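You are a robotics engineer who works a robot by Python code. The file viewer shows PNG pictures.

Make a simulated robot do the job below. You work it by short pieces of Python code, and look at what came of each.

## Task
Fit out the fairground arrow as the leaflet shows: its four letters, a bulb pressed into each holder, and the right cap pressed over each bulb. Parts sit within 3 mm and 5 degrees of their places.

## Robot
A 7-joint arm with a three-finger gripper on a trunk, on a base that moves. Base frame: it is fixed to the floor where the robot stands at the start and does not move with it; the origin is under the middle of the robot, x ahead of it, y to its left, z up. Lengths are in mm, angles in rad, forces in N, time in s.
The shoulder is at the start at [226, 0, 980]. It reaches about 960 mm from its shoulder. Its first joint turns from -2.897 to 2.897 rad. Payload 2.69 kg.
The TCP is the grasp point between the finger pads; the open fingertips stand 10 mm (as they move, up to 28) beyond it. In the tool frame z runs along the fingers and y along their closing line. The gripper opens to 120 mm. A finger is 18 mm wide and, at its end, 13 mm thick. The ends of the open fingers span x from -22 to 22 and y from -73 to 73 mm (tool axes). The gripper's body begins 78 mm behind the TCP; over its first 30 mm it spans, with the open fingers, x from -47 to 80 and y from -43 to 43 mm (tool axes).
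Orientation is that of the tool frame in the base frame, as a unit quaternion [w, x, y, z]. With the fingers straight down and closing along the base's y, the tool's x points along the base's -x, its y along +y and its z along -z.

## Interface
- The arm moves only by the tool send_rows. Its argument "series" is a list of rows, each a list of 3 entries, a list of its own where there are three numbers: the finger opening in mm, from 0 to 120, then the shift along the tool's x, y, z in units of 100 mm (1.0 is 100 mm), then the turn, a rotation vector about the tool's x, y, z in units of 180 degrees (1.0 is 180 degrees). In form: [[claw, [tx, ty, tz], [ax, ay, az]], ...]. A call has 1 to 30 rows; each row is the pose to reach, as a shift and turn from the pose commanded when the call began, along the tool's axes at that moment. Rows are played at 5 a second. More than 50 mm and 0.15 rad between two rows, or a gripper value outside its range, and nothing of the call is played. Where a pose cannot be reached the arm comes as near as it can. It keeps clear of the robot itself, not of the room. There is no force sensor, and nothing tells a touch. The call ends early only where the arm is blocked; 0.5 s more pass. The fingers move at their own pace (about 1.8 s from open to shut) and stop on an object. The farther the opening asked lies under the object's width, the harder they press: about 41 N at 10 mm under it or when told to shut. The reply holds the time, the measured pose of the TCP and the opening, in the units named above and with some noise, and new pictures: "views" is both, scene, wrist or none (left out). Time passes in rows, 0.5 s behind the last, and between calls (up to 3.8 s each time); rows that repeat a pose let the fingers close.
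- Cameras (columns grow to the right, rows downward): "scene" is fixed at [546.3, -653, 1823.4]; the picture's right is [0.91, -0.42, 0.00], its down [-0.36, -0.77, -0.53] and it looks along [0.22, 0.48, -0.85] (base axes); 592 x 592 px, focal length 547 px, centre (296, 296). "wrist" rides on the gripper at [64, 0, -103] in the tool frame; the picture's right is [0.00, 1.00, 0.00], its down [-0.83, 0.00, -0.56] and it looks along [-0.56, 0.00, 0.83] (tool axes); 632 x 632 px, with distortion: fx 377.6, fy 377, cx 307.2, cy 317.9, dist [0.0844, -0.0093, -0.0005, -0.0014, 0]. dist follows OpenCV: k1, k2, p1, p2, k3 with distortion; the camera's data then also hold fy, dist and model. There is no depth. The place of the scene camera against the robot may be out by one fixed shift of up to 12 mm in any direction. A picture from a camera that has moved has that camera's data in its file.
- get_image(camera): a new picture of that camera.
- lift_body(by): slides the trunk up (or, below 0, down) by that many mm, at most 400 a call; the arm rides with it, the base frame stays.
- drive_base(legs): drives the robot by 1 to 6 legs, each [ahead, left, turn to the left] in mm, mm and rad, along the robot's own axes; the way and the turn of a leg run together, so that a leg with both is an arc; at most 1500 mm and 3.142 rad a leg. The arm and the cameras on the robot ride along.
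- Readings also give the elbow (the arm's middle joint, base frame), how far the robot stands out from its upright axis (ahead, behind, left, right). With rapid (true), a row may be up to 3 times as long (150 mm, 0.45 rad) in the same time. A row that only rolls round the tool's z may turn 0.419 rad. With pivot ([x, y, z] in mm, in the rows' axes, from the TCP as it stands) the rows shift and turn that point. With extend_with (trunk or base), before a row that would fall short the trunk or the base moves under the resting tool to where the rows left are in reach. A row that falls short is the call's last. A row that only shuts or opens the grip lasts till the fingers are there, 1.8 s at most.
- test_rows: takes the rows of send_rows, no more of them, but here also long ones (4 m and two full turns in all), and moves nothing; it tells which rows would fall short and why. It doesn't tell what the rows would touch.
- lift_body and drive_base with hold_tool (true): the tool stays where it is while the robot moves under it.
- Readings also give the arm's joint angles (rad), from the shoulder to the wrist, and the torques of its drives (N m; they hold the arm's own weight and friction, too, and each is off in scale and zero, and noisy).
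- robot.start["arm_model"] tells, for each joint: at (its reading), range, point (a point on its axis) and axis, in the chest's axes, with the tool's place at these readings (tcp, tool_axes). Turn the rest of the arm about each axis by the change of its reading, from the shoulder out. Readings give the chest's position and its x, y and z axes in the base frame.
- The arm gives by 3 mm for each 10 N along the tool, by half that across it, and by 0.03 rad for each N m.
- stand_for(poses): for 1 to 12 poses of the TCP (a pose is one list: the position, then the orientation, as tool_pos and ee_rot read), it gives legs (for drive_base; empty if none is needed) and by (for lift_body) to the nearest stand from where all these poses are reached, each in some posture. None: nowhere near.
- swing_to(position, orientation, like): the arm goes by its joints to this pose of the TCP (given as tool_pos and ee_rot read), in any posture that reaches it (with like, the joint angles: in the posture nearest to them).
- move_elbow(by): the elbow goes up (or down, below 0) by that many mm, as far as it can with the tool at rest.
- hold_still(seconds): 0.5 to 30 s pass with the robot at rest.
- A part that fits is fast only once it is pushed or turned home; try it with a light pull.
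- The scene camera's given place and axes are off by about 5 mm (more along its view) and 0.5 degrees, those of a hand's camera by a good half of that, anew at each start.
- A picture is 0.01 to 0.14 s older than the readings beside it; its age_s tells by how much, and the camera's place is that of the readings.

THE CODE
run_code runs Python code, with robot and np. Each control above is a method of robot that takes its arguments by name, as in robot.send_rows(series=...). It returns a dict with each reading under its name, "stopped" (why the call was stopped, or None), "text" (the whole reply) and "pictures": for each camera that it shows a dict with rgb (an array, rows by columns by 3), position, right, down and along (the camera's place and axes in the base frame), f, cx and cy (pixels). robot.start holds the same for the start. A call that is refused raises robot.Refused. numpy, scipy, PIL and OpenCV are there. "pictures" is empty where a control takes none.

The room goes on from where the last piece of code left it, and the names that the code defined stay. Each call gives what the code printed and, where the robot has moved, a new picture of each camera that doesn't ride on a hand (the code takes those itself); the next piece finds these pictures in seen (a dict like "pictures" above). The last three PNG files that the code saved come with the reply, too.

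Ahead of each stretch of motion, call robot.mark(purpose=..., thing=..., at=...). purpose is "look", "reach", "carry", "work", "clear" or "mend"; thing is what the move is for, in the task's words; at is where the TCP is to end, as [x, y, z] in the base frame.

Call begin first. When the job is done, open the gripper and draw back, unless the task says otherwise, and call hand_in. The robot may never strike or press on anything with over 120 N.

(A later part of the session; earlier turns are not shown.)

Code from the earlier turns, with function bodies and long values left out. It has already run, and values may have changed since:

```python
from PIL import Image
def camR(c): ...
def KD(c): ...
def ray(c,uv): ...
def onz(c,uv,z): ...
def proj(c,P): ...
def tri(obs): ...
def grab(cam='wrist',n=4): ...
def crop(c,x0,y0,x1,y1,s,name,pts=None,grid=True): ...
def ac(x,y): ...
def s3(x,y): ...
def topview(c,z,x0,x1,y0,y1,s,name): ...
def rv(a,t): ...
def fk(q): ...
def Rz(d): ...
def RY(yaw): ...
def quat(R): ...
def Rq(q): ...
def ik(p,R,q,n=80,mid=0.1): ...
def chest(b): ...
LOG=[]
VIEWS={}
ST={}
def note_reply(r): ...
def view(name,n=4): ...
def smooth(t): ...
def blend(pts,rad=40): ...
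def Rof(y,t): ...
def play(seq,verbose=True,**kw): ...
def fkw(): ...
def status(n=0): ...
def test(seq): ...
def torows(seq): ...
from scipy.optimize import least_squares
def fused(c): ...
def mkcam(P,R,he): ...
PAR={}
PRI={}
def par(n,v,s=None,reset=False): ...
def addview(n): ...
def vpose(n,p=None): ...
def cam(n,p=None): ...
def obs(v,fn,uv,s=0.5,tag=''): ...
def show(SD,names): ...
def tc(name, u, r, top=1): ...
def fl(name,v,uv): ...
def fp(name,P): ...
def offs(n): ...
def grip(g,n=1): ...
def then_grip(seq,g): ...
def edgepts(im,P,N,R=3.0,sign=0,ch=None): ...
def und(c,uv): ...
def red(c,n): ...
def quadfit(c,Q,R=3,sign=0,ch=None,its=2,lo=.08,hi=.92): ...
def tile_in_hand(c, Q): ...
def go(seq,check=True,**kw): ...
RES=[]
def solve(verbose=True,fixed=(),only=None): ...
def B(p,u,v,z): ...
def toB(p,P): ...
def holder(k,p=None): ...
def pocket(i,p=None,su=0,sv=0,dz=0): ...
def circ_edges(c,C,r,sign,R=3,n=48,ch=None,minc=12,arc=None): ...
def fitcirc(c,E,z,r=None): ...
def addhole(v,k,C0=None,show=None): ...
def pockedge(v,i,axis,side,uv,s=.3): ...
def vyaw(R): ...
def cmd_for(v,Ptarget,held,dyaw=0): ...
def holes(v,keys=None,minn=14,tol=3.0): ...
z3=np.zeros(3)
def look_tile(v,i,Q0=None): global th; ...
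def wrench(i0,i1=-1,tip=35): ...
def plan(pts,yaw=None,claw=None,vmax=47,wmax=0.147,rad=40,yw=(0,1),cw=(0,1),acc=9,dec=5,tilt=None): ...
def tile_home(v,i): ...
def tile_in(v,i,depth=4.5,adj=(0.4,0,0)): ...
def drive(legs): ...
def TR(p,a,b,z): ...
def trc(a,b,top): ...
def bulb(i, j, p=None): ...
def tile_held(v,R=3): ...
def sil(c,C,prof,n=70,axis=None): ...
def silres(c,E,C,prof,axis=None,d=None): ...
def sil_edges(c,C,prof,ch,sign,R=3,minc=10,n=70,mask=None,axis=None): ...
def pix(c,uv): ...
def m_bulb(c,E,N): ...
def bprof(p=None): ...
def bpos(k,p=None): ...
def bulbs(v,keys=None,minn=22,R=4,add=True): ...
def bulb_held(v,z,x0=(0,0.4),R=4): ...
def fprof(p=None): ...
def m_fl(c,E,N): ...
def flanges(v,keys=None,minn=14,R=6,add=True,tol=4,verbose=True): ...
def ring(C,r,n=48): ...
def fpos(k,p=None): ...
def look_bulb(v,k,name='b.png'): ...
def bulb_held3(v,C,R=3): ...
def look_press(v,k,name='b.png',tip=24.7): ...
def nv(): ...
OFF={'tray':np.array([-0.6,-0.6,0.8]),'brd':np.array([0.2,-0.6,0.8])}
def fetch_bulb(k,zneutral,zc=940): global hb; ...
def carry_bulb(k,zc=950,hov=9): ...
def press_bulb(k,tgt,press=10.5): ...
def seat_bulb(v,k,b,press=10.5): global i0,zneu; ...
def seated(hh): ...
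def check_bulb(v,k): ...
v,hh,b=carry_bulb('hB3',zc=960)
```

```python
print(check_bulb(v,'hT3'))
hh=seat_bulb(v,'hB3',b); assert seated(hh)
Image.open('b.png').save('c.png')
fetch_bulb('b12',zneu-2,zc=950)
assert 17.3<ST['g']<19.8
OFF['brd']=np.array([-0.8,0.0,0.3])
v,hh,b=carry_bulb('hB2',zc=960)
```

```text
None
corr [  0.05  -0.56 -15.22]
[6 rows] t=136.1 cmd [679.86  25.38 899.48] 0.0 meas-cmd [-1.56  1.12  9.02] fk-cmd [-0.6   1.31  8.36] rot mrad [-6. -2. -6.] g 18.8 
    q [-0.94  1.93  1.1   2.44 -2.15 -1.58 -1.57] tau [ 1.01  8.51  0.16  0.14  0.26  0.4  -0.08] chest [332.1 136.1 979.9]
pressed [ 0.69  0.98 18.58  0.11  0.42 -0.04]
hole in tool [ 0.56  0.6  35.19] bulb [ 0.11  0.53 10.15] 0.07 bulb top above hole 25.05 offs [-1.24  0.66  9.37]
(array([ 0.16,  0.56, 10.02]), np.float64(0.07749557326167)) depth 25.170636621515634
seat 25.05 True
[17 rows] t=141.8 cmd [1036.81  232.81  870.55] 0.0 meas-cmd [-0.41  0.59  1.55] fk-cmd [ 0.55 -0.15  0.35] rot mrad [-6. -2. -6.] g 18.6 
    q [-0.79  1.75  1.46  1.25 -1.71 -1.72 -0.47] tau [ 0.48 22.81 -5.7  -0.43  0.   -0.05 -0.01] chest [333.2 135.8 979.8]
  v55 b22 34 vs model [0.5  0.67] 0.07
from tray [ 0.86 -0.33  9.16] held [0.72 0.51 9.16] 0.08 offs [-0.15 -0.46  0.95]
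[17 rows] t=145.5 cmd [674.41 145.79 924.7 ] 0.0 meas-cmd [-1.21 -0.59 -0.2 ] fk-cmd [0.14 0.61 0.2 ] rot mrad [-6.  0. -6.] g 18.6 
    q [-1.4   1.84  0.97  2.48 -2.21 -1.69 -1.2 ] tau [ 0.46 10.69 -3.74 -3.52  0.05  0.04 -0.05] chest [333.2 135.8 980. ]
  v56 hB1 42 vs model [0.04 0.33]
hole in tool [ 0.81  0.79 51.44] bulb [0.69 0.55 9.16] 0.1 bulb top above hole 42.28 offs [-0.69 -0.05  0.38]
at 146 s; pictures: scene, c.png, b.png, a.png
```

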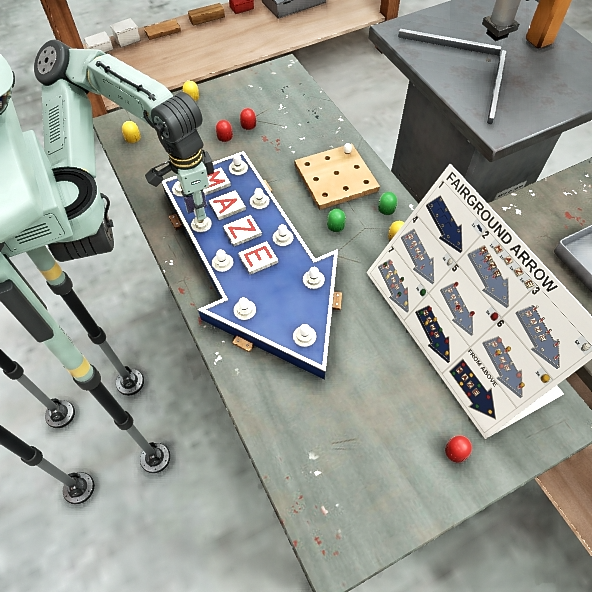

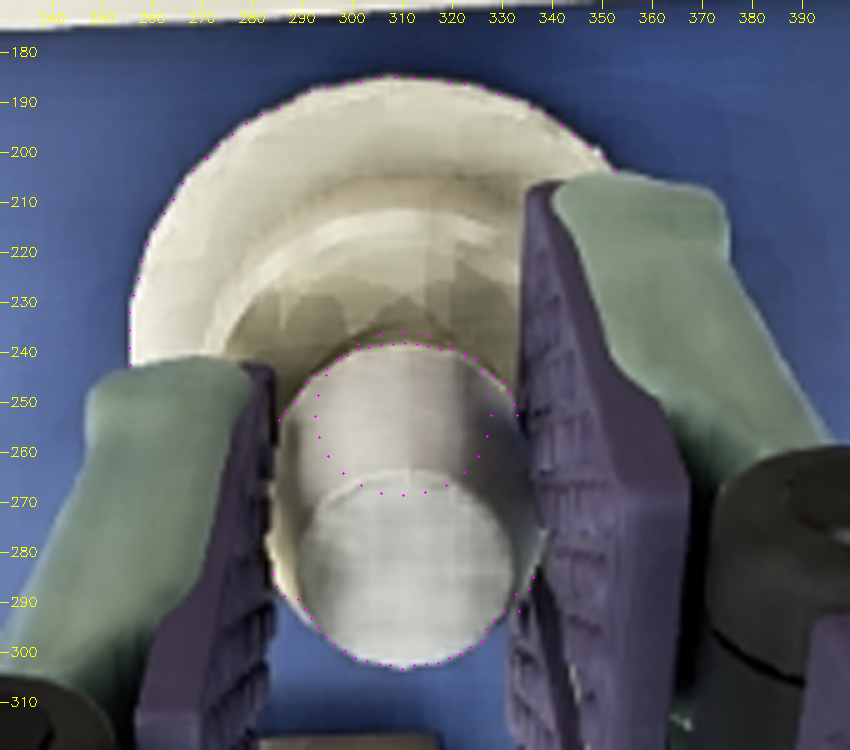

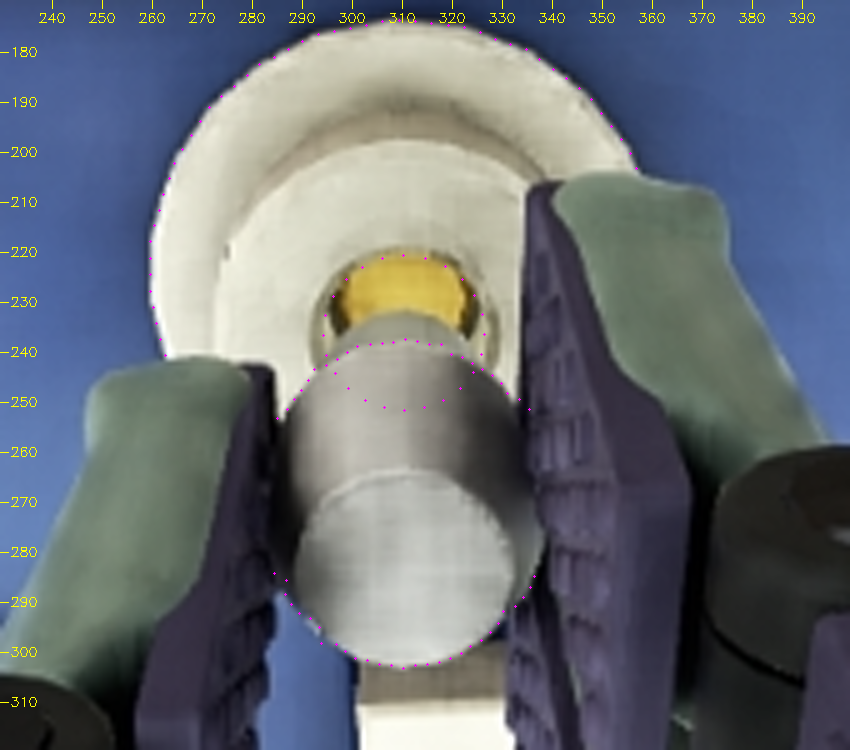

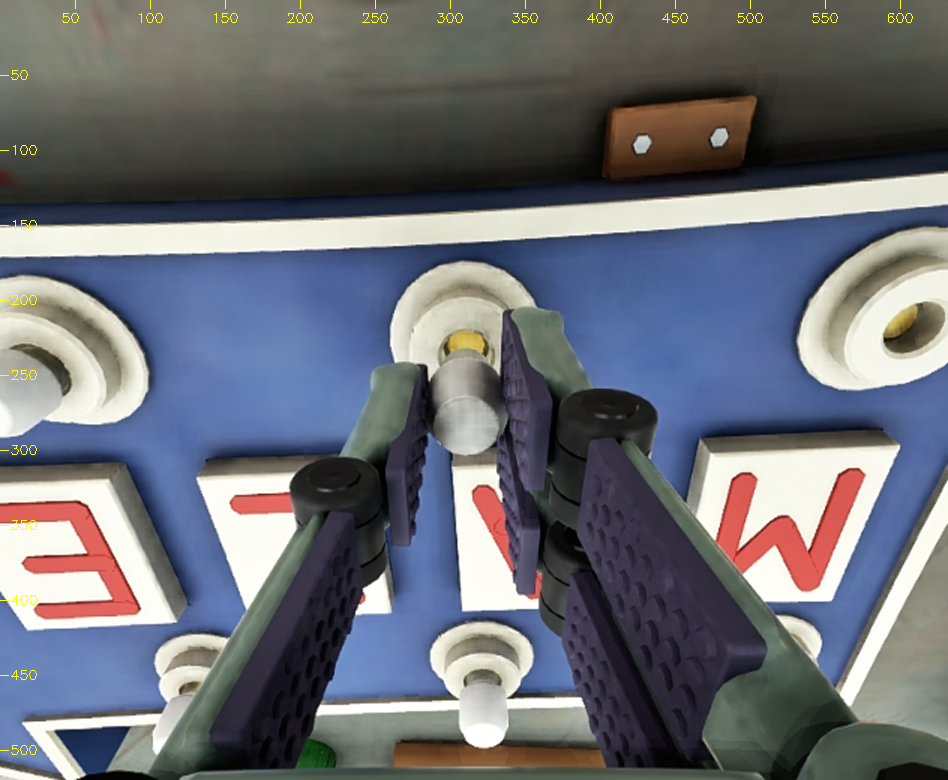

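```python
hh=seat_bulb(v,'hB2',b); assert seated(hh)
Image.open('b.png').save('c.png')
fetch_bulb('b22',zneu-2,zc=950)
assert 17.3<ST['g']<19.8
OFF['brd']=np.array([0.2,-0.3,0.4])
v,hh,b=carry_bulb('hB1',zc=960)
```

```text
corr [ -0.14   0.04 -16.58]
[6 rows] t=147.1 cmd [674.27 145.84 897.62] 0.0 meas-cmd [-2.07  0.86  8.28] fk-cmd [-1.59  0.52 10.3 ] rot mrad [-4. -4. -4.] g 18.6 
    q [-1.4   1.81  1.02  2.51 -2.16 -1.67 -1.21] tau [ 0.55  9.26  0.41  0.43  0.28  0.15 -0.02] chest [331.2 135.3 981.8]
pressed [ 0.15  0.04 19.91  0.04  0.31  0.03]
 skip hB1 1 [ 6.67 -1.25]
hole in tool [ 0.36  0.03 33.35] bulb [-0.14  0.48  9.16] 0.16 bulb top above hole 24.19 offs [-1.13  0.59  9.37]
(array([0.48, 0.51, 7.92]), np.float64(0.08955188083424526)) depth 25.42909254813426
seat 24.19 True
[17 rows] t=152.5 cmd [1091.16  229.34  870.75] 0.0 meas-cmd [-0.36 -1.64  0.25] fk-cmd [-0.41 -1.94 -0.53] rot mrad [ 0.  0. -6.] g 18.8 
    q [-0.61  1.75  1.5   0.93 -1.67 -1.73 -0.33] tau [ 0.46 25.09 -4.63 -0.19  0.02 -0.03 -0.02] chest [333.3 134.8 979.5]
from tray [0.04 1.61 9.01] held [-1.09  0.49  9.01] 0.09 offs [-0.46 -1.94  0.6 ]
[18 rows] t=156.4 cmd [666.34 265.99 924.46] 0.0 meas-cmd [ 0.06 -2.09  0.74] fk-cmd [ 0.31 -1.    0.18] rot mrad [ 0.  0. -6.] g 18.8 
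    q [-1.8   1.83  1.02  2.41 -2.15 -1.72 -0.72] tau [ 0.54 11.13 -4.06 -3.24  0.03  0.   -0.06] chest [333.3 134.8 979.5]
  v59 hT1 16 vs model [ 0.31 -0.76]
 skip hT2 13 [ 0.47 -2.52]
 skip hB1 9 [-0.84 -1.39]
 skip hB2 10 [-0.47 -0.55]
hole in tool [-1.08  1.14 51.34] bulb [-1.2   0.32  9.01] 0.12 bulb top above hole 42.33 offs [ 0.27 -0.84  0.53]
at 156 s; pictures: scene, c.png, b.png, a.png
```

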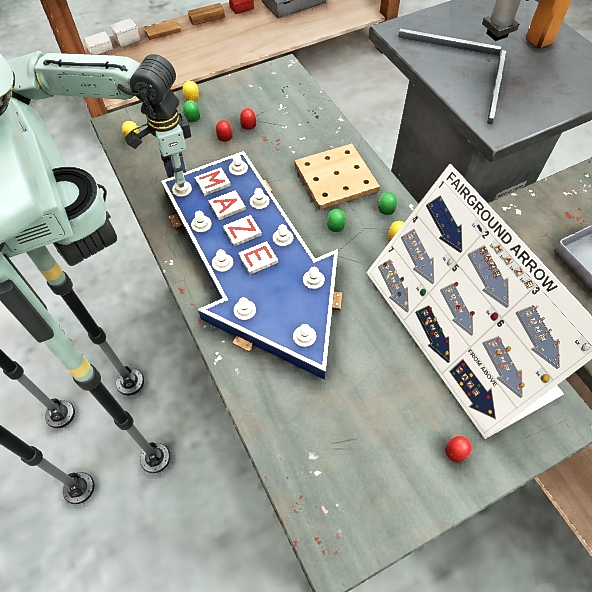

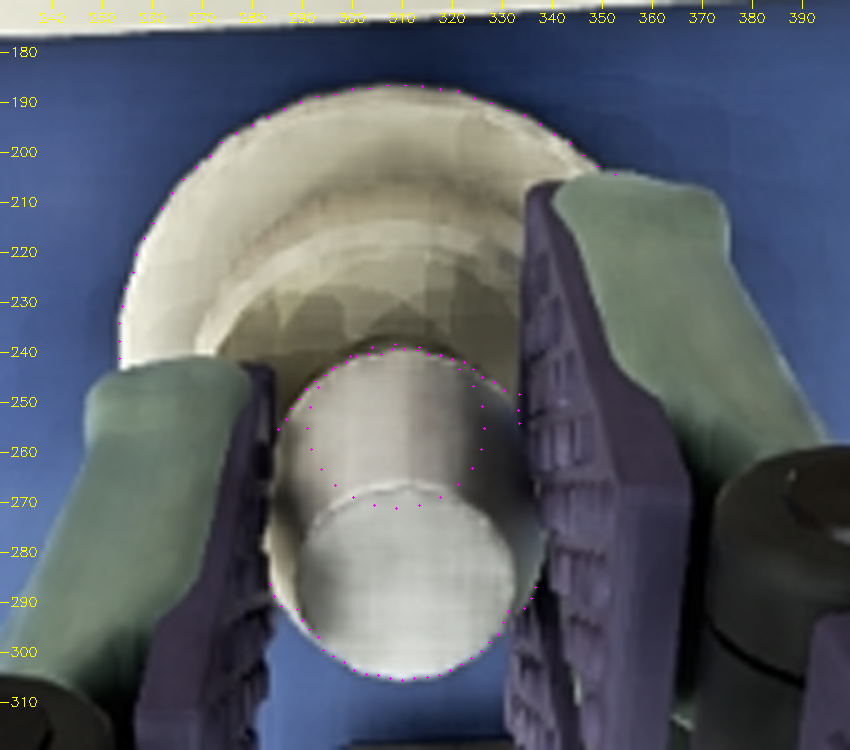

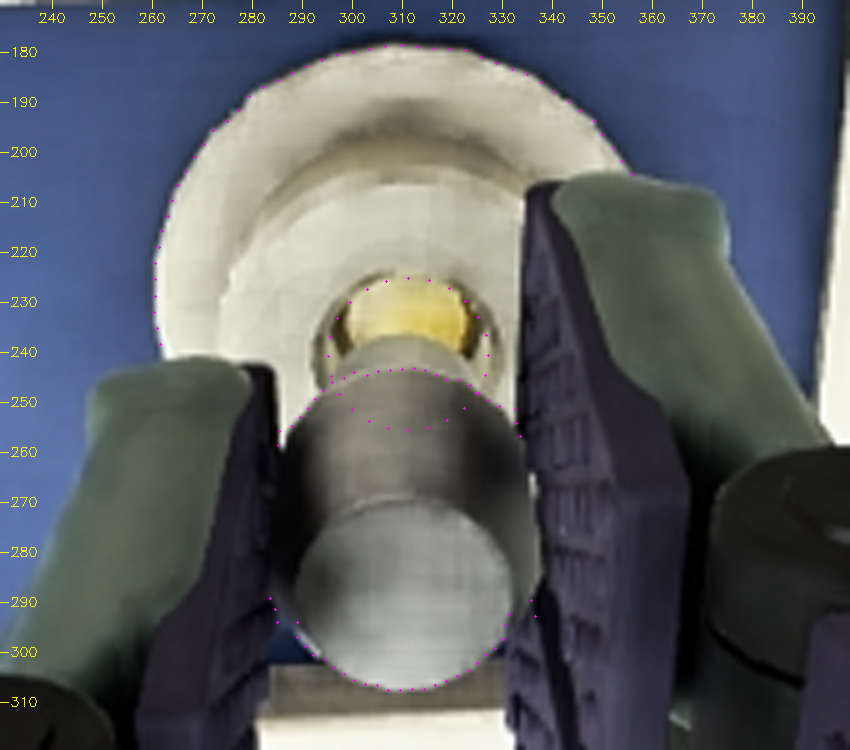

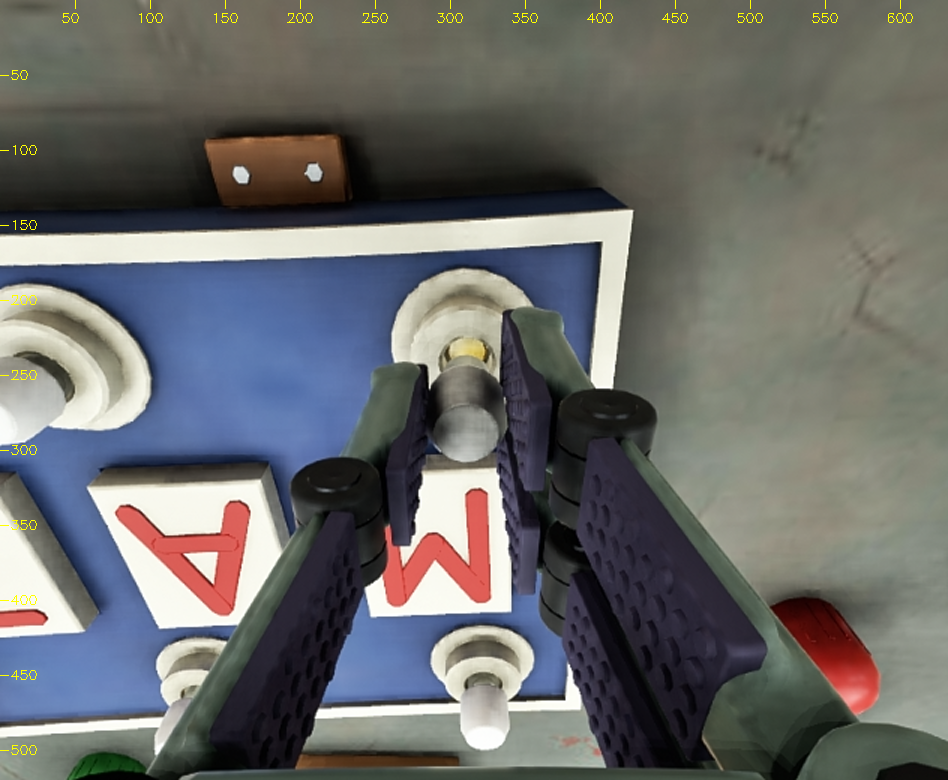

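```python
RES[:]=[r for r in RES if not(r[0]==v and r[2].startswith('hole'))]; solve(only=['V'+v],verbose=False)
_holes=holes
def holes(v,keys=None,**k): return np.zeros((0,2)) if keys==[] else _holes(v,keys,**k)
P,R=vpose(v); print(R.T@(holder('hB1')-P)); b[1]=0.5
hh=seat_bulb(v,'hB1',b); assert seated(hh)
a=crop(cam('v22'),520,180,632,410,4,None); b_=crop(cam('v41'),270,350,382,515,4,None); d=crop(cam('v12'),300,390,412,515,4,None); e=crop(cam('v1'),110,430,222,500,4,None)
H=max(x.shape[0] for x in (a,b_,d)); pad=lambda x:np.pad(x,((0,H-x.shape[0]),(0,0),(0,0)))
Image.fromarray(np.concatenate([pad(x) for x in (a,b_,d,e)],1)).save('a.png')
```

```text
[-1.09  1.13 51.37]
corr [ -0.16   0.56 -16.66]
[6 rows] t=158.0 cmd [666.19 266.55 897.29] 0.0 meas-cmd [-0.29 -0.75  9.91] fk-cmd [-0.11  1.16 10.78] rot mrad [-8. -8. -4.] g 18.8 
    q [-1.81  1.79  1.07  2.44 -2.1  -1.7  -0.72] tau [-1.25  9.82  1.    0.1   0.96 -1.85  0.  ] chest [331.1 135.7 981.3]
pressed [ 3.74 -6.52 19.26 -0.07  0.32  0.06]
hole in tool [-0.92  0.46 33.5 ] bulb [-1.56  0.47  9.01] 0.17 bulb top above hole 24.49 offs [ 0.31 -0.55  9.85]
(array([-0.79,  0.47,  7.63]), np.float64(0.07907839456625787)) depth 25.868030079348927
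seat 24.49 True
at 158 s; pictures: scene, b.png, a.png
```

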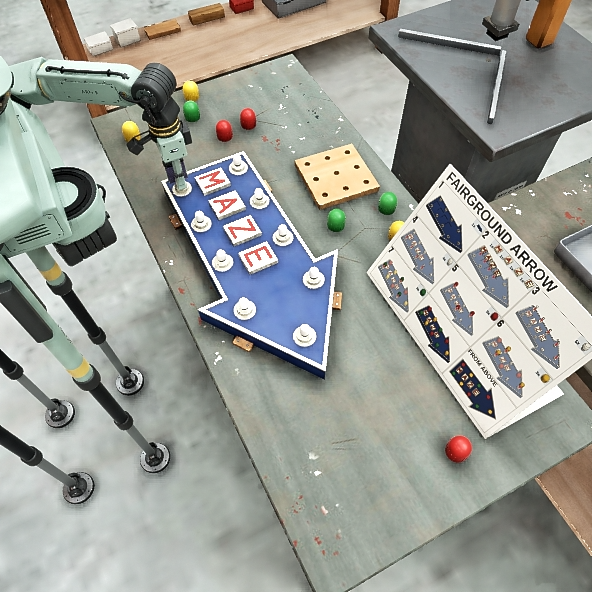

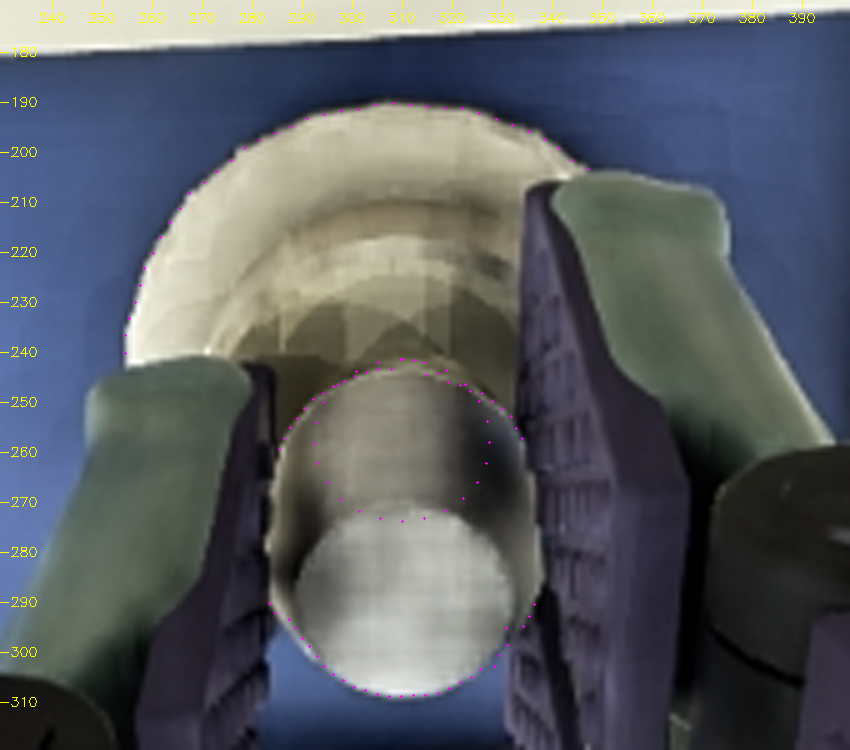

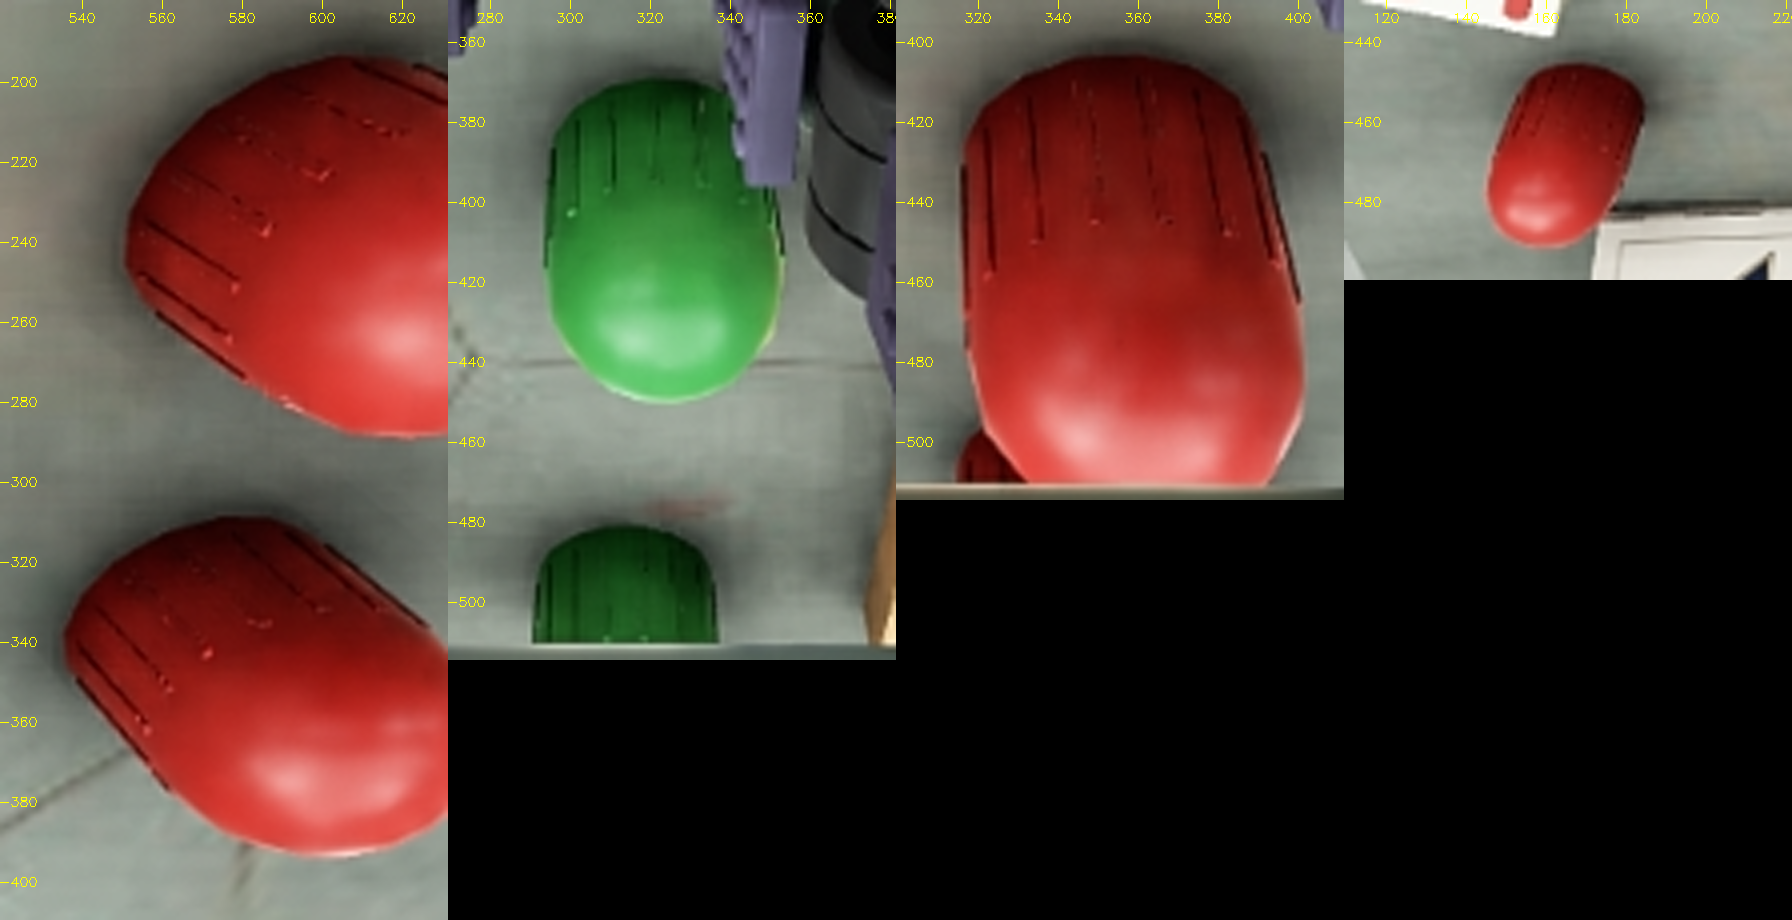

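```python
par('cp',[20,32,50,20],[2,5,5,2])
def cprof(p=None):
    r,h1,H,r1=(p or PAR)['cp']; return [(0,r)]+[(h1+(H-h1)*np.sin(a),r1*np.cos(a)+1e-3) for a in np.radians([0,18,36,54,72,90])]
CH={'r':[1,-.5,-.5],'g':[-.5,1,-.5],'y':[.5,.5,-1]}
def iscol(x,col):
    x=x+1.; R,G,Bl=x.T
    if col=='r': return (R>1.45*G)&(R>1.45*Bl)&(R>25)
    if col=='g': return (G>1.3*R)&(G>1.25*Bl)&(G>20)
    return (R>1.6*Bl)&(G>1.35*Bl)&(R>G*.95)&(G>R*.55)&(R>40)
def m_cap(col,s=2.5):
    def m(c,E,N):
        i=pix(c,E-s*N); o=pix(c,E+s*N)
        purple=(o[:,2]>o[:,1]*1.12)&(o[:,0]>o[:,1]*.98)
        return iscol(i,col)&~iscol(o,col)&~purple&(o.max(1)>35)
    return m
S=cam('S')
CK=['r1','r2','r3','y1','y2','y3','g1','g2','g3']
for k,uv in dict(r1=(1377,1347),r2=(673,392),r3=(744,357),y1=(394,396),y2=(572,273),y3=(1193,692),g1=(574,334),g2=(1008,660),g3=(1163,610)).items(): par('c'+k,onz(S,s3(*uv),845)[:2])
def cpos(k,p=None): p=p or PAR; return np.r_[p['c'+k],p['zt'][0]]
def caps(v,keys=None,minn=20,R=7,add=True,tol=6,verbose=True):
    c=cam(v); out=[]; sc=v=='S'
    RES[:]=[r for r in RES if not(r[0]==v and r[2].startswith('cap'))]
    for k in (CK if keys is None else keys):
        C=cpos(k); dd=C+[0,0,25]-c['position']
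        if dd@c['along']<0.6*np.linalg.norm(dd): continue
        ok=True
        for Rr in ((2,1.5) if sc else (R,3,2)):
            E=sil_edges(c,C,cprof(),CH[k[0]],-1,Rr,mask=m_cap(k[0],2 if sc else 3),n=40 if sc else 90,minc=4)
            if len(E)<(12 if sc else minn): ok=False;break
            d=ray(c,E); s=least_squares(lambda x:np.r_[silres(c,E,np.r_[x,C[2]],cprof(),d=d),(x-C[:2])*.05],C[:2],loss='cauchy',f_scale=1 if sc else .5); C=np.r_[s.x,C[2]]
        if not ok or np.linalg.norm((C-cpos(k))[:2])>tol: continue
        E=E[np.abs(s.fun[:-2])<(3 if sc else 1.5)]; dist=np.linalg.norm(C-c['position']); sg=0.2*np.sqrt(len(E)/5)*max(1,dist/150)
        if verbose: print(' ',v,'cap',k,len(E),'vs model',(C-cpos(k))[:2],round(np.std(s.fun),2))
        out.append(E)
        if add: RES.append((v,(lambda E,k,sg:lambda p,c:silres(c,E,cpos(k,p),cprof(p))/sg)(E,k,sg),'cap '+k))
    return np.concatenate(out) if out else np.zeros((0,2))
CV=['S','v1','v4','v5','v12','v13','v16','v17','v18','v22','v38','v41','v44','v59']
for it in range(3):
    for v_ in CV: caps(v_,verbose=it==2)
    SD=solve(only=['cp']+['c'+k for k in CK])
show(SD,['cp']+['c'+k for k in CK])
f=lambda v,x0,y0,x1,y1,k:crop(cam(v),x0,y0,x1,y1,4,None,np.concatenate([sil(cam(v),cpos(j),cprof())[0] for j in k]))
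ims=[f('v22',520,180,632,410,['r2','r3']),f('v41',200,350,382,515,['g2','g3','y3']),f('v12',300,390,412,515,['r2'])]
H=max(x.shape[0] for x in ims); Image.fromarray(np.concatenate([pad(x) for x in ims],1)).save('a.png')
crop(cam('S'),110,70,270,150,10,'b.png',np.concatenate([sil(cam('S'),cpos(j),cprof(),30)[0] for j in CK]));
```

```text
cost 33.8 1008
cost 51.9 1423
  S cap r1 40 vs model [ 0.53 -0.65] 0.22
  S cap r2 40 vs model [-0.1   0.42] 0.31
  S cap r3 40 vs model [-0.22 -0.1 ] 0.42
  S cap y2 33 vs model [-0.06 -0.13] 1.59
  S cap y3 18 vs model [ 0.35 -0.27] 0.31
  S cap g1 38 vs model [0.2  0.88] 0.81
  S cap g2 40 vs model [0.14 0.06] 0.64
  S cap g3 39 vs model [0.29 0.52] 0.6
  v1 cap r1 90 vs model [-0.26  0.21] 0.27
  v4 cap r2 62 vs model [-0.1  -0.25] 0.51
  v4 cap r3 26 vs model [-0.15 -0.28] 0.2
  v4 cap g2 31 vs model [-0.22  0.34] 0.43
  v5 cap r2 51 vs model [-0.16 -0.62] 0.3
  v12 cap r2 67 vs model [-0.01  0.22] 0.19
  v12 cap g1 25 vs model [-0.09  0.1 ] 0.41
  v13 cap g2 48 vs model [-0.5  -0.02] 0.21
  v16 cap r3 72 vs model [ 0.02 -0.47] 0.21
  v16 cap g1 27 vs model [ 0.13 -0.54] 0.35
  v17 cap r3 34 vs model [-0.31  0.05] 0.36
  v18 cap g2 45 vs model [ 0.07 -0.34] 0.27
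  v22 cap r2 50 vs model [0.3  0.05] 0.2
  v22 cap r3 72 vs model [0.36 0.07] 0.21
  v22 cap g2 28 vs model [0.27 0.1 ] 0.38
  v22 cap g3 30 vs model [0.06 0.  ] 0.49
  v38 cap y3 39 vs model [0.11 0.15] 0.21
  v38 cap g2 47 vs model [0.2  0.15] 0.28
  v41 cap y3 25 vs model [-0.29 -0.06] 0.66
  v41 cap g2 78 vs model [-0.13 -0.03] 0.29
  v41 cap g3 35 vs model [-0.02 -0.04] 0.32
  v44 cap y3 53 vs model [ 0.07 -0.04] 0.2
  v44 cap g2 49 vs model [ 0.02 -0.18] 0.42
  v59 cap r2 48 vs model [-0.31 -0.35] 0.43
cost 51.9 1424
cp [20.25 26.25 47.79 20.56] +- [0.08 0.58 0.21 0.11]
cr1 [ 920.54 -524.06] +- [0.52 0.4 ]
cr2 [835.84 434.19] +- [0.13 0.12]
cr3 [909.93 449.97] +- [0.15 0.14]
cy1 [  591255.89 -2136019.51] +- [ 0. nan]
cy2 [809.2  620.96] +- [1.28 1.93]
cy3 [1075.06  -49.13] +- [0.24 0.17]
cg1 [783.4  541.56] +- [0.17 0.22]
cg2 [963.85  42.74] +- [0.14 0.1 ]
cg3 [1097.99   36.48] +- [0.28 0.24]
at 158 s; pictures: a.png, b.png
```

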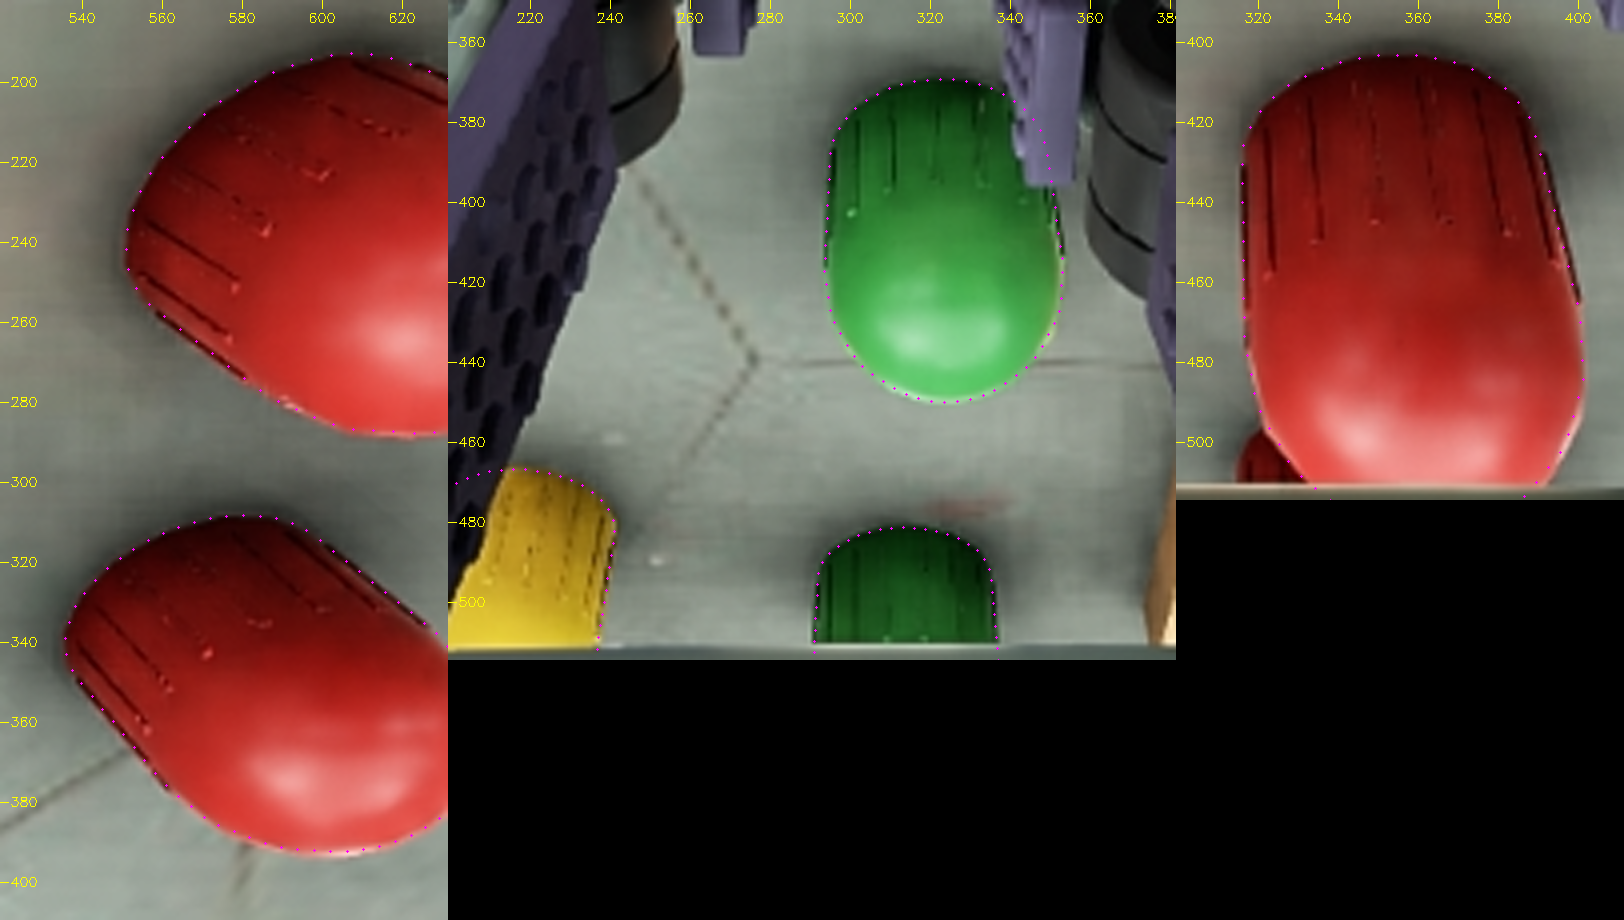

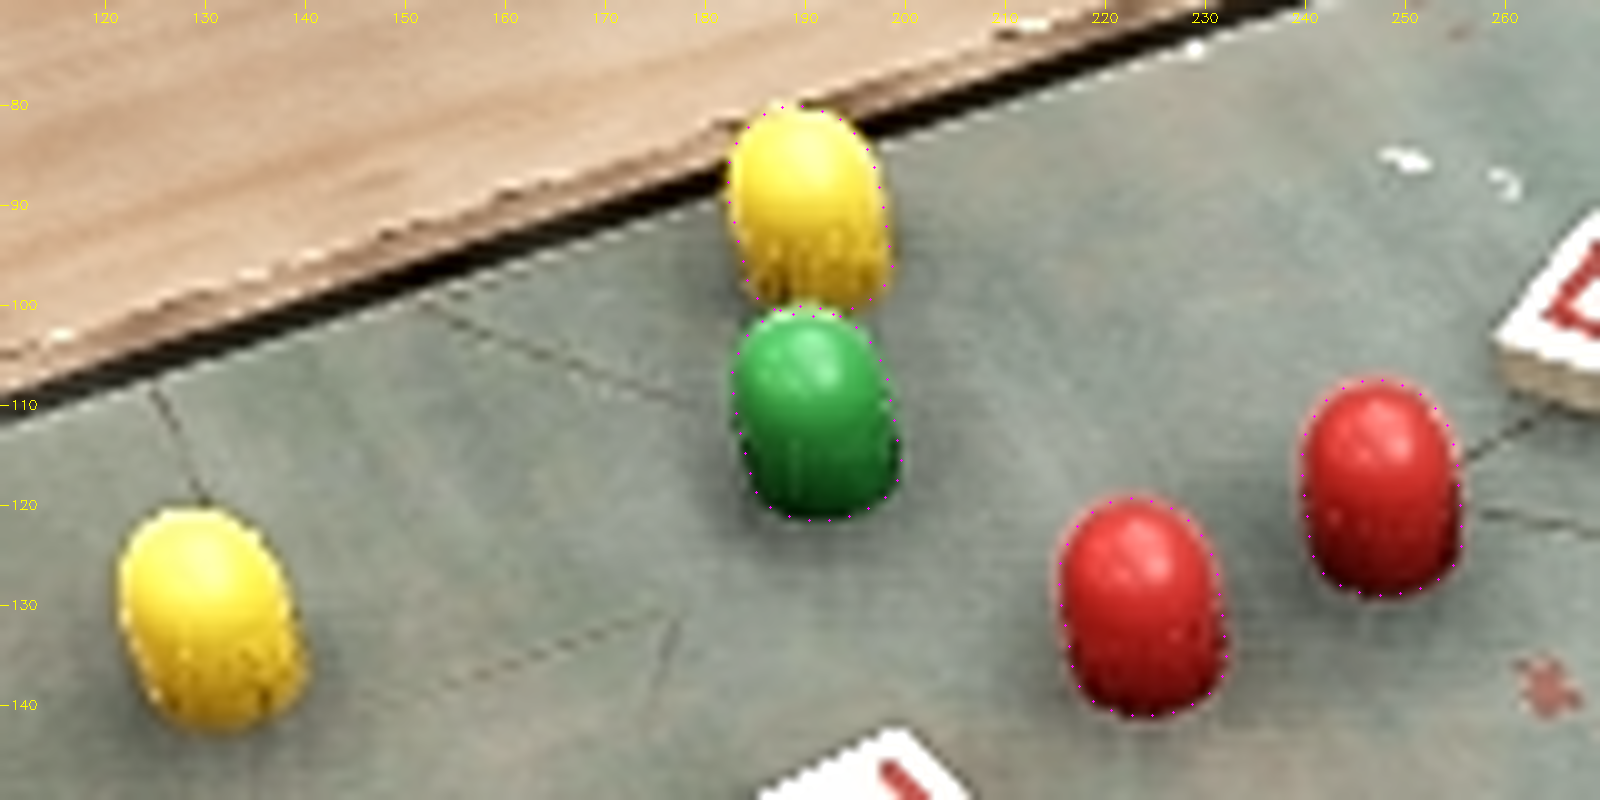

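```python
PAR['cy1']=onz(cam('S'),(130.3,131.3),845)[:2]
for k in CK: PRI['c'+k]=(PAR['c'+k].copy(),np.array([30,30.]))
_iscol=iscol
caps('S',tol=8); SD=solve(only=['cp']+['c'+k for k in CK]); show(SD,['cy1','cy2'])
FD=np.diag([1,-1,-1.])
def cap_held(v,col,z,x0=(0,0.2),R=7,axis=FD):
    T=cam('T'); T['rgb']=VIEWS[v]['rgb']; C=np.r_[x0,z]
    for Rr in (R,3,2):
        p,N=sil(T,C,cprof(),120,axis); E,s=edgepts(T['rgb'],p,N,Rr,-1,CH[col]); k=(s>3)&iscol(pix(T,E-3*N),col)&~iscol(pix(T,E+3*N),col); E=E[k]
        r=least_squares(lambda x:silres(T,E,np.r_[x,z],cprof(),axis),C[:2],loss='cauchy',f_scale=.3); C=np.r_[r.x,z]
    r3=least_squares(lambda x:silres(T,E,x,cprof(),axis),C,loss='cauchy',f_scale=.3)
    return C,E,np.median(np.abs(r.fun)),r3.x
def release(zneutral,g,thing):
    Pc=ST['Pc'].copy(); P1=np.r_[Pc[:2],zneutral]; y=ST['yaw']; tl=ST['tilt']
    robot.mark(purpose='clear',thing=thing,at=list(map(float,P1)))
    play([(ST['gc'],(Pc+P1)/2,y,tl),(ST['gc'],P1,y,tl),(g,P1,y,tl)],verbose=False)
NAME={'r':'red cap','y':'yellow cap','g':'green cap'}
def after_grip(k):
    global hc
    v=nv(); view(v); addview(v); CK.remove(k); caps(v,verbose=False); solve(only=['V'+v],verbose=False)
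    P,R=vpose(v); x=R.T@(cpos(k)-P); hc,E,e,x3=cap_held(v,k[0],x[2]); print('from table',x,'held',hc,round(e,2),x3,'offs',offs(v)[0])
    crop(cam(v),0,0,632,520,1.8,'a.png',E); return v
def fetch_cap(k,off,yaw=0,zc=950,g=58,via=None,zend=None):
    tgt=cpos(k)-RY(yaw)@np.array([0,0.2,36])-off
    robot.mark(purpose='reach',thing=NAME[k[0]],at=list(map(float,tgt)))
    seq=plan([np.r_[ST['Pc'][:2],zc]]+(via or [])+[np.r_[tgt[:2],zend or zc-10],tgt],yaw=yaw,claw=g,rad=22,acc=8,dec=4,cw=(.2,1),yw=(.15,.75))
    go(then_grip(seq,30)); return after_grip(k)
release(zneu-2,33,'bulb')
v=fetch_cap('r2',np.array([1.0,-1.2,0.5]),zc=945)
```

```text
S cap r1 40 vs model [ 0.54 -0.65] 0.22
  S cap r2 40 vs model [-0.09  0.42] 0.31
  S cap r3 40 vs model [-0.22 -0.12] 0.42
  S cap y1 40 vs model [0.5  4.93] 0.72
  S cap y2 33 vs model [-0.06 -0.14] 1.59
  S cap y3 18 vs model [ 0.37 -0.26] 0.31
  S cap g1 38 vs model [0.22 1.01] 0.83
  S cap g2 40 vs model [0.14 0.09] 0.62
  S cap g3 39 vs model [0.25 0.49] 0.6
cost 52.3 1482
cy1 [613.89 532.81] +- [1.14 1.64]
cy2 [809.2  620.96] +- [1.27 1.93]
[13 rows] t=162.7 cmd [834.84 435.19 857.13] 0.0 meas-cmd [ 1.26  0.01 -0.73] fk-cmd [ 1.78  0.57 -0.16] rot mrad [-6.  2. -4.] g 38.5 
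    q [-1.52  1.72  1.4   1.75 -1.76 -1.71 -0.24] tau [ 0.36 17.94 -5.96 -0.77  0.03 -0.15 -0.04] chest [333.  135.8 976.3]
from table [ 0.39 -0.64 35.72] held [ 0.21  0.13 35.72] 0.15 [ 0.13  0.13 35.88] offs [ 1.44 -0.14  0.22]
at 163 s; pictures: scene, a.png
```

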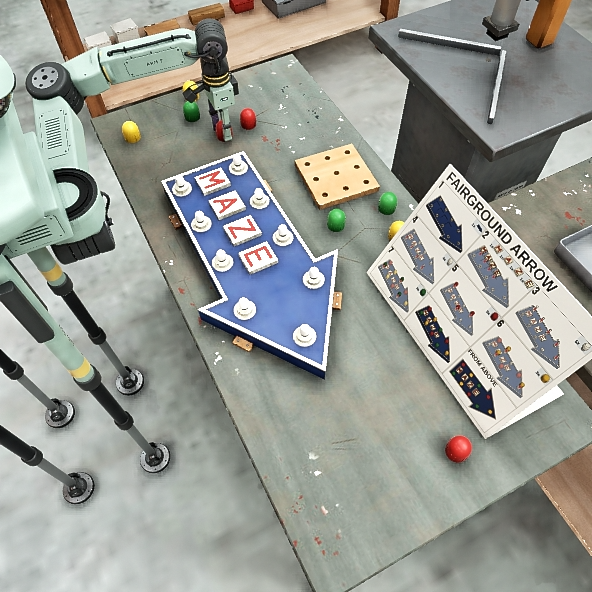

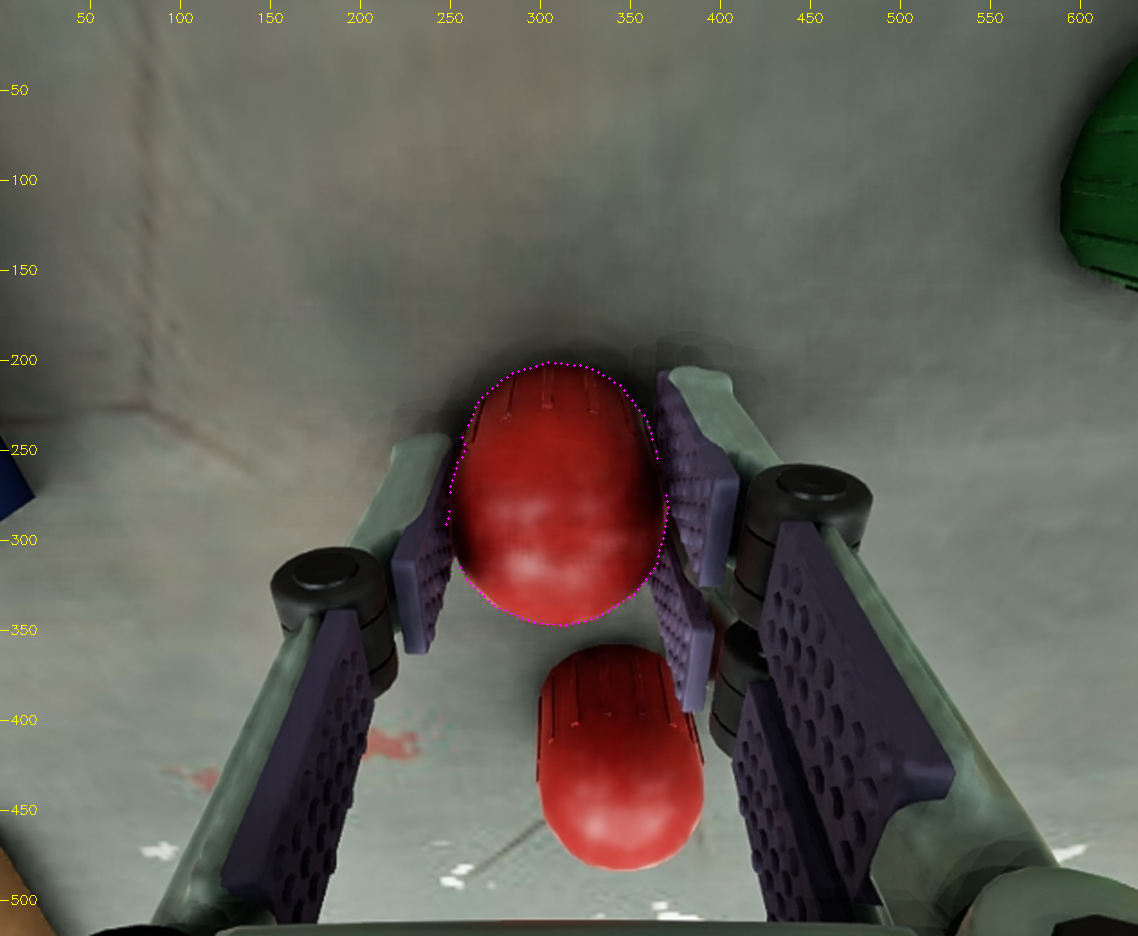

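```python
ZTOP=874.5; ZFL=863.2
def look_cap(v,k,col,name='b.png'):
    c=view(v); addview(v); E=flanges(v,verbose=False); solve(only=['V'+v],verbose=False)
    P,R=vpose(v); hh=R.T@(np.r_[holder(k)[:2],ZFL]-P); b,Eb,e,b3=cap_held(v,col,hc[2],hc[:2],R=4)
    print('flange in tool',hh,'cap',b,round(e,2),b3,'cap above flange',round(hh[2]-hc[2],2),'offs',offs(v)[0],'n',len(E))
    c=cam(v); crop(c,210,140,420,370,4,name,np.r_[E,Eb]); return hh,b,b3
def carry_cap(k,col,off,zc=964,hov=8,yaw=0,via=None,tilt=None,**kw):
    h=holder(k); tgt=np.r_[h[:2],ZTOP+hov]-RY(yaw)@hc-off
    robot.mark(purpose='carry',thing=NAME[col],at=[float(h[0]),float(h[1]),899])
    seq=plan([np.r_[ST['Pc'][:2],zc]]+(via or [])+[np.r_[tgt[:2],zc],tgt],yaw=yaw,claw=26,rad=18,acc=8,dec=3,tilt=tilt,**kw)
    print([s[1].round(0).tolist() for s in seq[-7:]])
    go(seq); v=nv(); hh,b,b3=look_cap(v,k,col); crop(cam(v),0,0,632,520,1.5,'a.png'); return v,hh,b
v,hh,b=carry_cap('hT1','r',np.array([0.5,-0.5,0.5]))
```

```text
[[823.0, 346.0, 964.0], [818.0, 310.0, 964.0], [814.0, 282.0, 960.0], [813.0, 273.0, 943.0], [813.0, 273.0, 929.0], [813.0, 273.0, 921.0], [813.0, 273.0, 918.0]]
[12 rows] t=165.5 cmd [813.09 272.92 917.72] 0.0 meas-cmd [-0.09  0.28  0.48] fk-cmd [-0.03 -0.41  0.46] rot mrad [-6.  2. -4.] g 37.9 
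    q [-1.42  1.86  1.27  2.02 -1.97 -1.7  -0.67] tau [ 1.07 15.06 -5.68 -2.1  -0.06 -0.08 -0.05] chest [331.8 134.7 980.1]
flange in tool [ 0.3  -0.45 54.75] cap [-0.44 -0.01 35.72] 0.16 [-0.68  0.02 36.17] cap above flange 19.03 offs [0.68 0.35 0.23] n 99
at 166 s; pictures: scene, b.png, a.png
```

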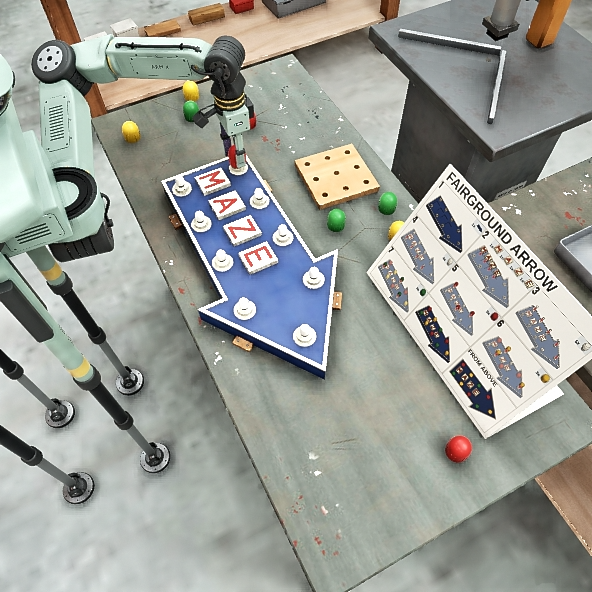

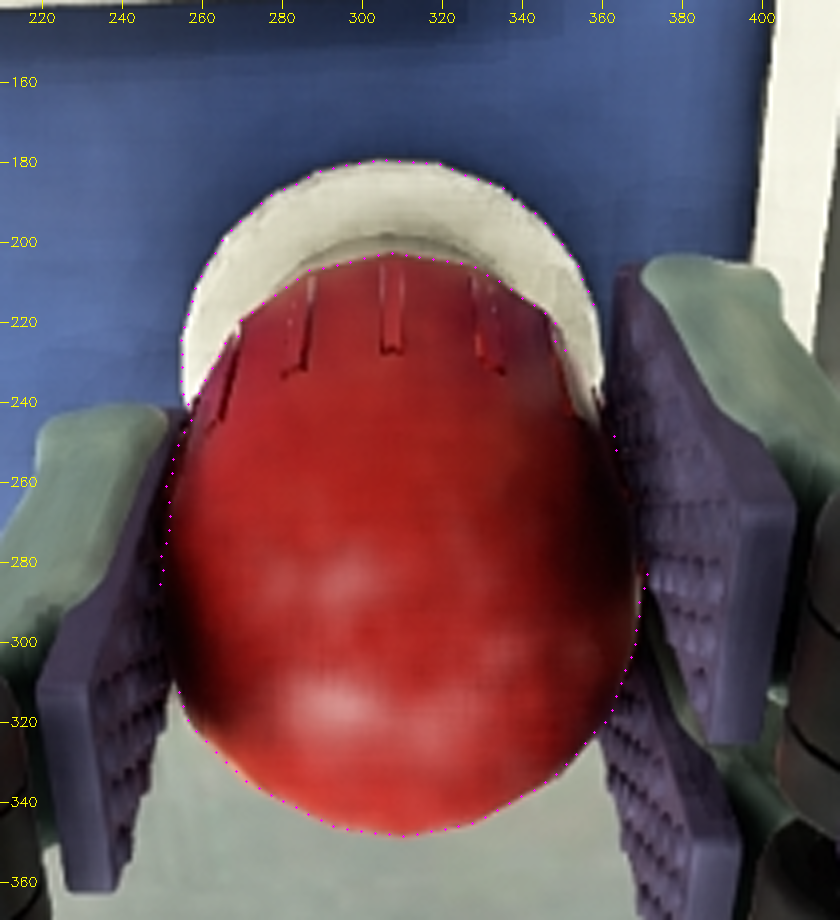

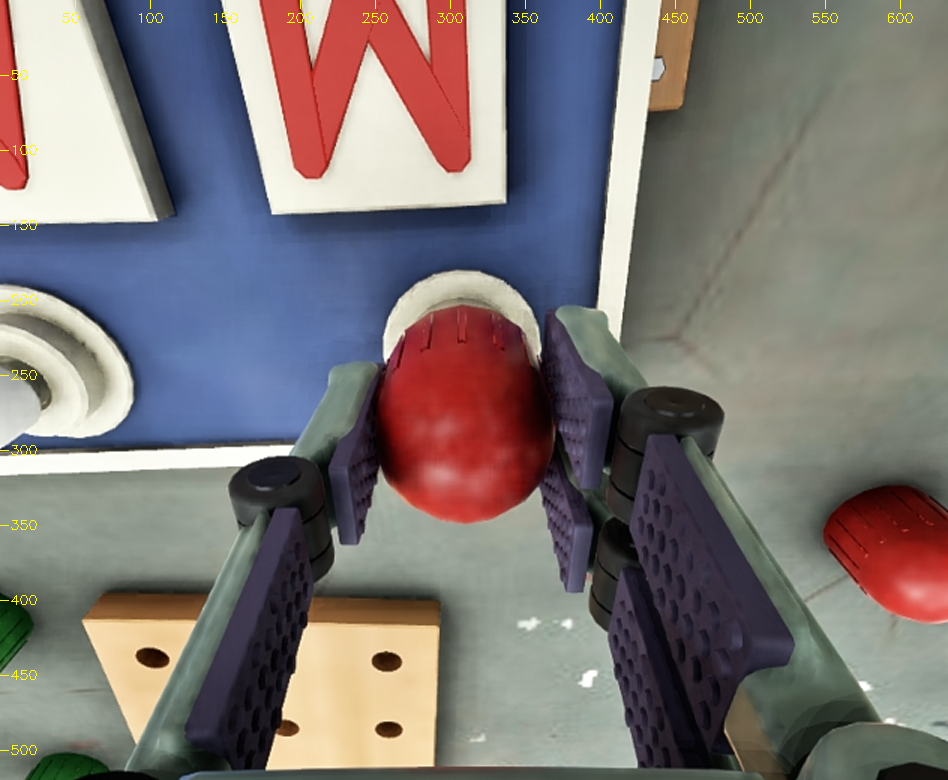

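```python
k='hT1'; col='r'; held=np.r_[b[:2],hc[2]]
tgt=cmd_for(v,np.r_[holder(k)[:2],ZFL],held); print(tgt-ST['Pc']); y=ST['yaw']; i0=len(LOG)-1
robot.mark(purpose='work',thing='red cap',at=list(map(float,tgt)))
go([(26,tgt+[0,0,dz],y,z3) for dz in (15,12.5,9,5,1)]); print(wrench(i0,tip=30)[0])
v=nv(); hh,b,b3=look_cap(v,k,col)
```

```text
[ -0.77  -0.53 -19.03]
[5 rows] t=166.8 cmd [812.32 272.39 899.69] 0.0 meas-cmd [-0.02  0.01  0.11] fk-cmd [0.16 0.17 0.66] rot mrad [-6.  2. -4.] g 37.9 
    q [-1.42  1.83  1.3   2.05 -1.94 -1.68 -0.68] tau [ 1.   14.42 -4.6  -1.73  0.16  0.09 -0.05] chest [331.7 134.7 980.1]
[-0.39 -0.08  3.77 -0.04  0.16 -0.  ]
flange in tool [-0.22 -0.04 37.24] cap [-0.47 -0.01 35.72] 0.18 [-0.78  0.02 36.29] cap above flange 1.52 offs [0.9  0.4  0.75] n 81
at 167 s; pictures: scene, b.png
```

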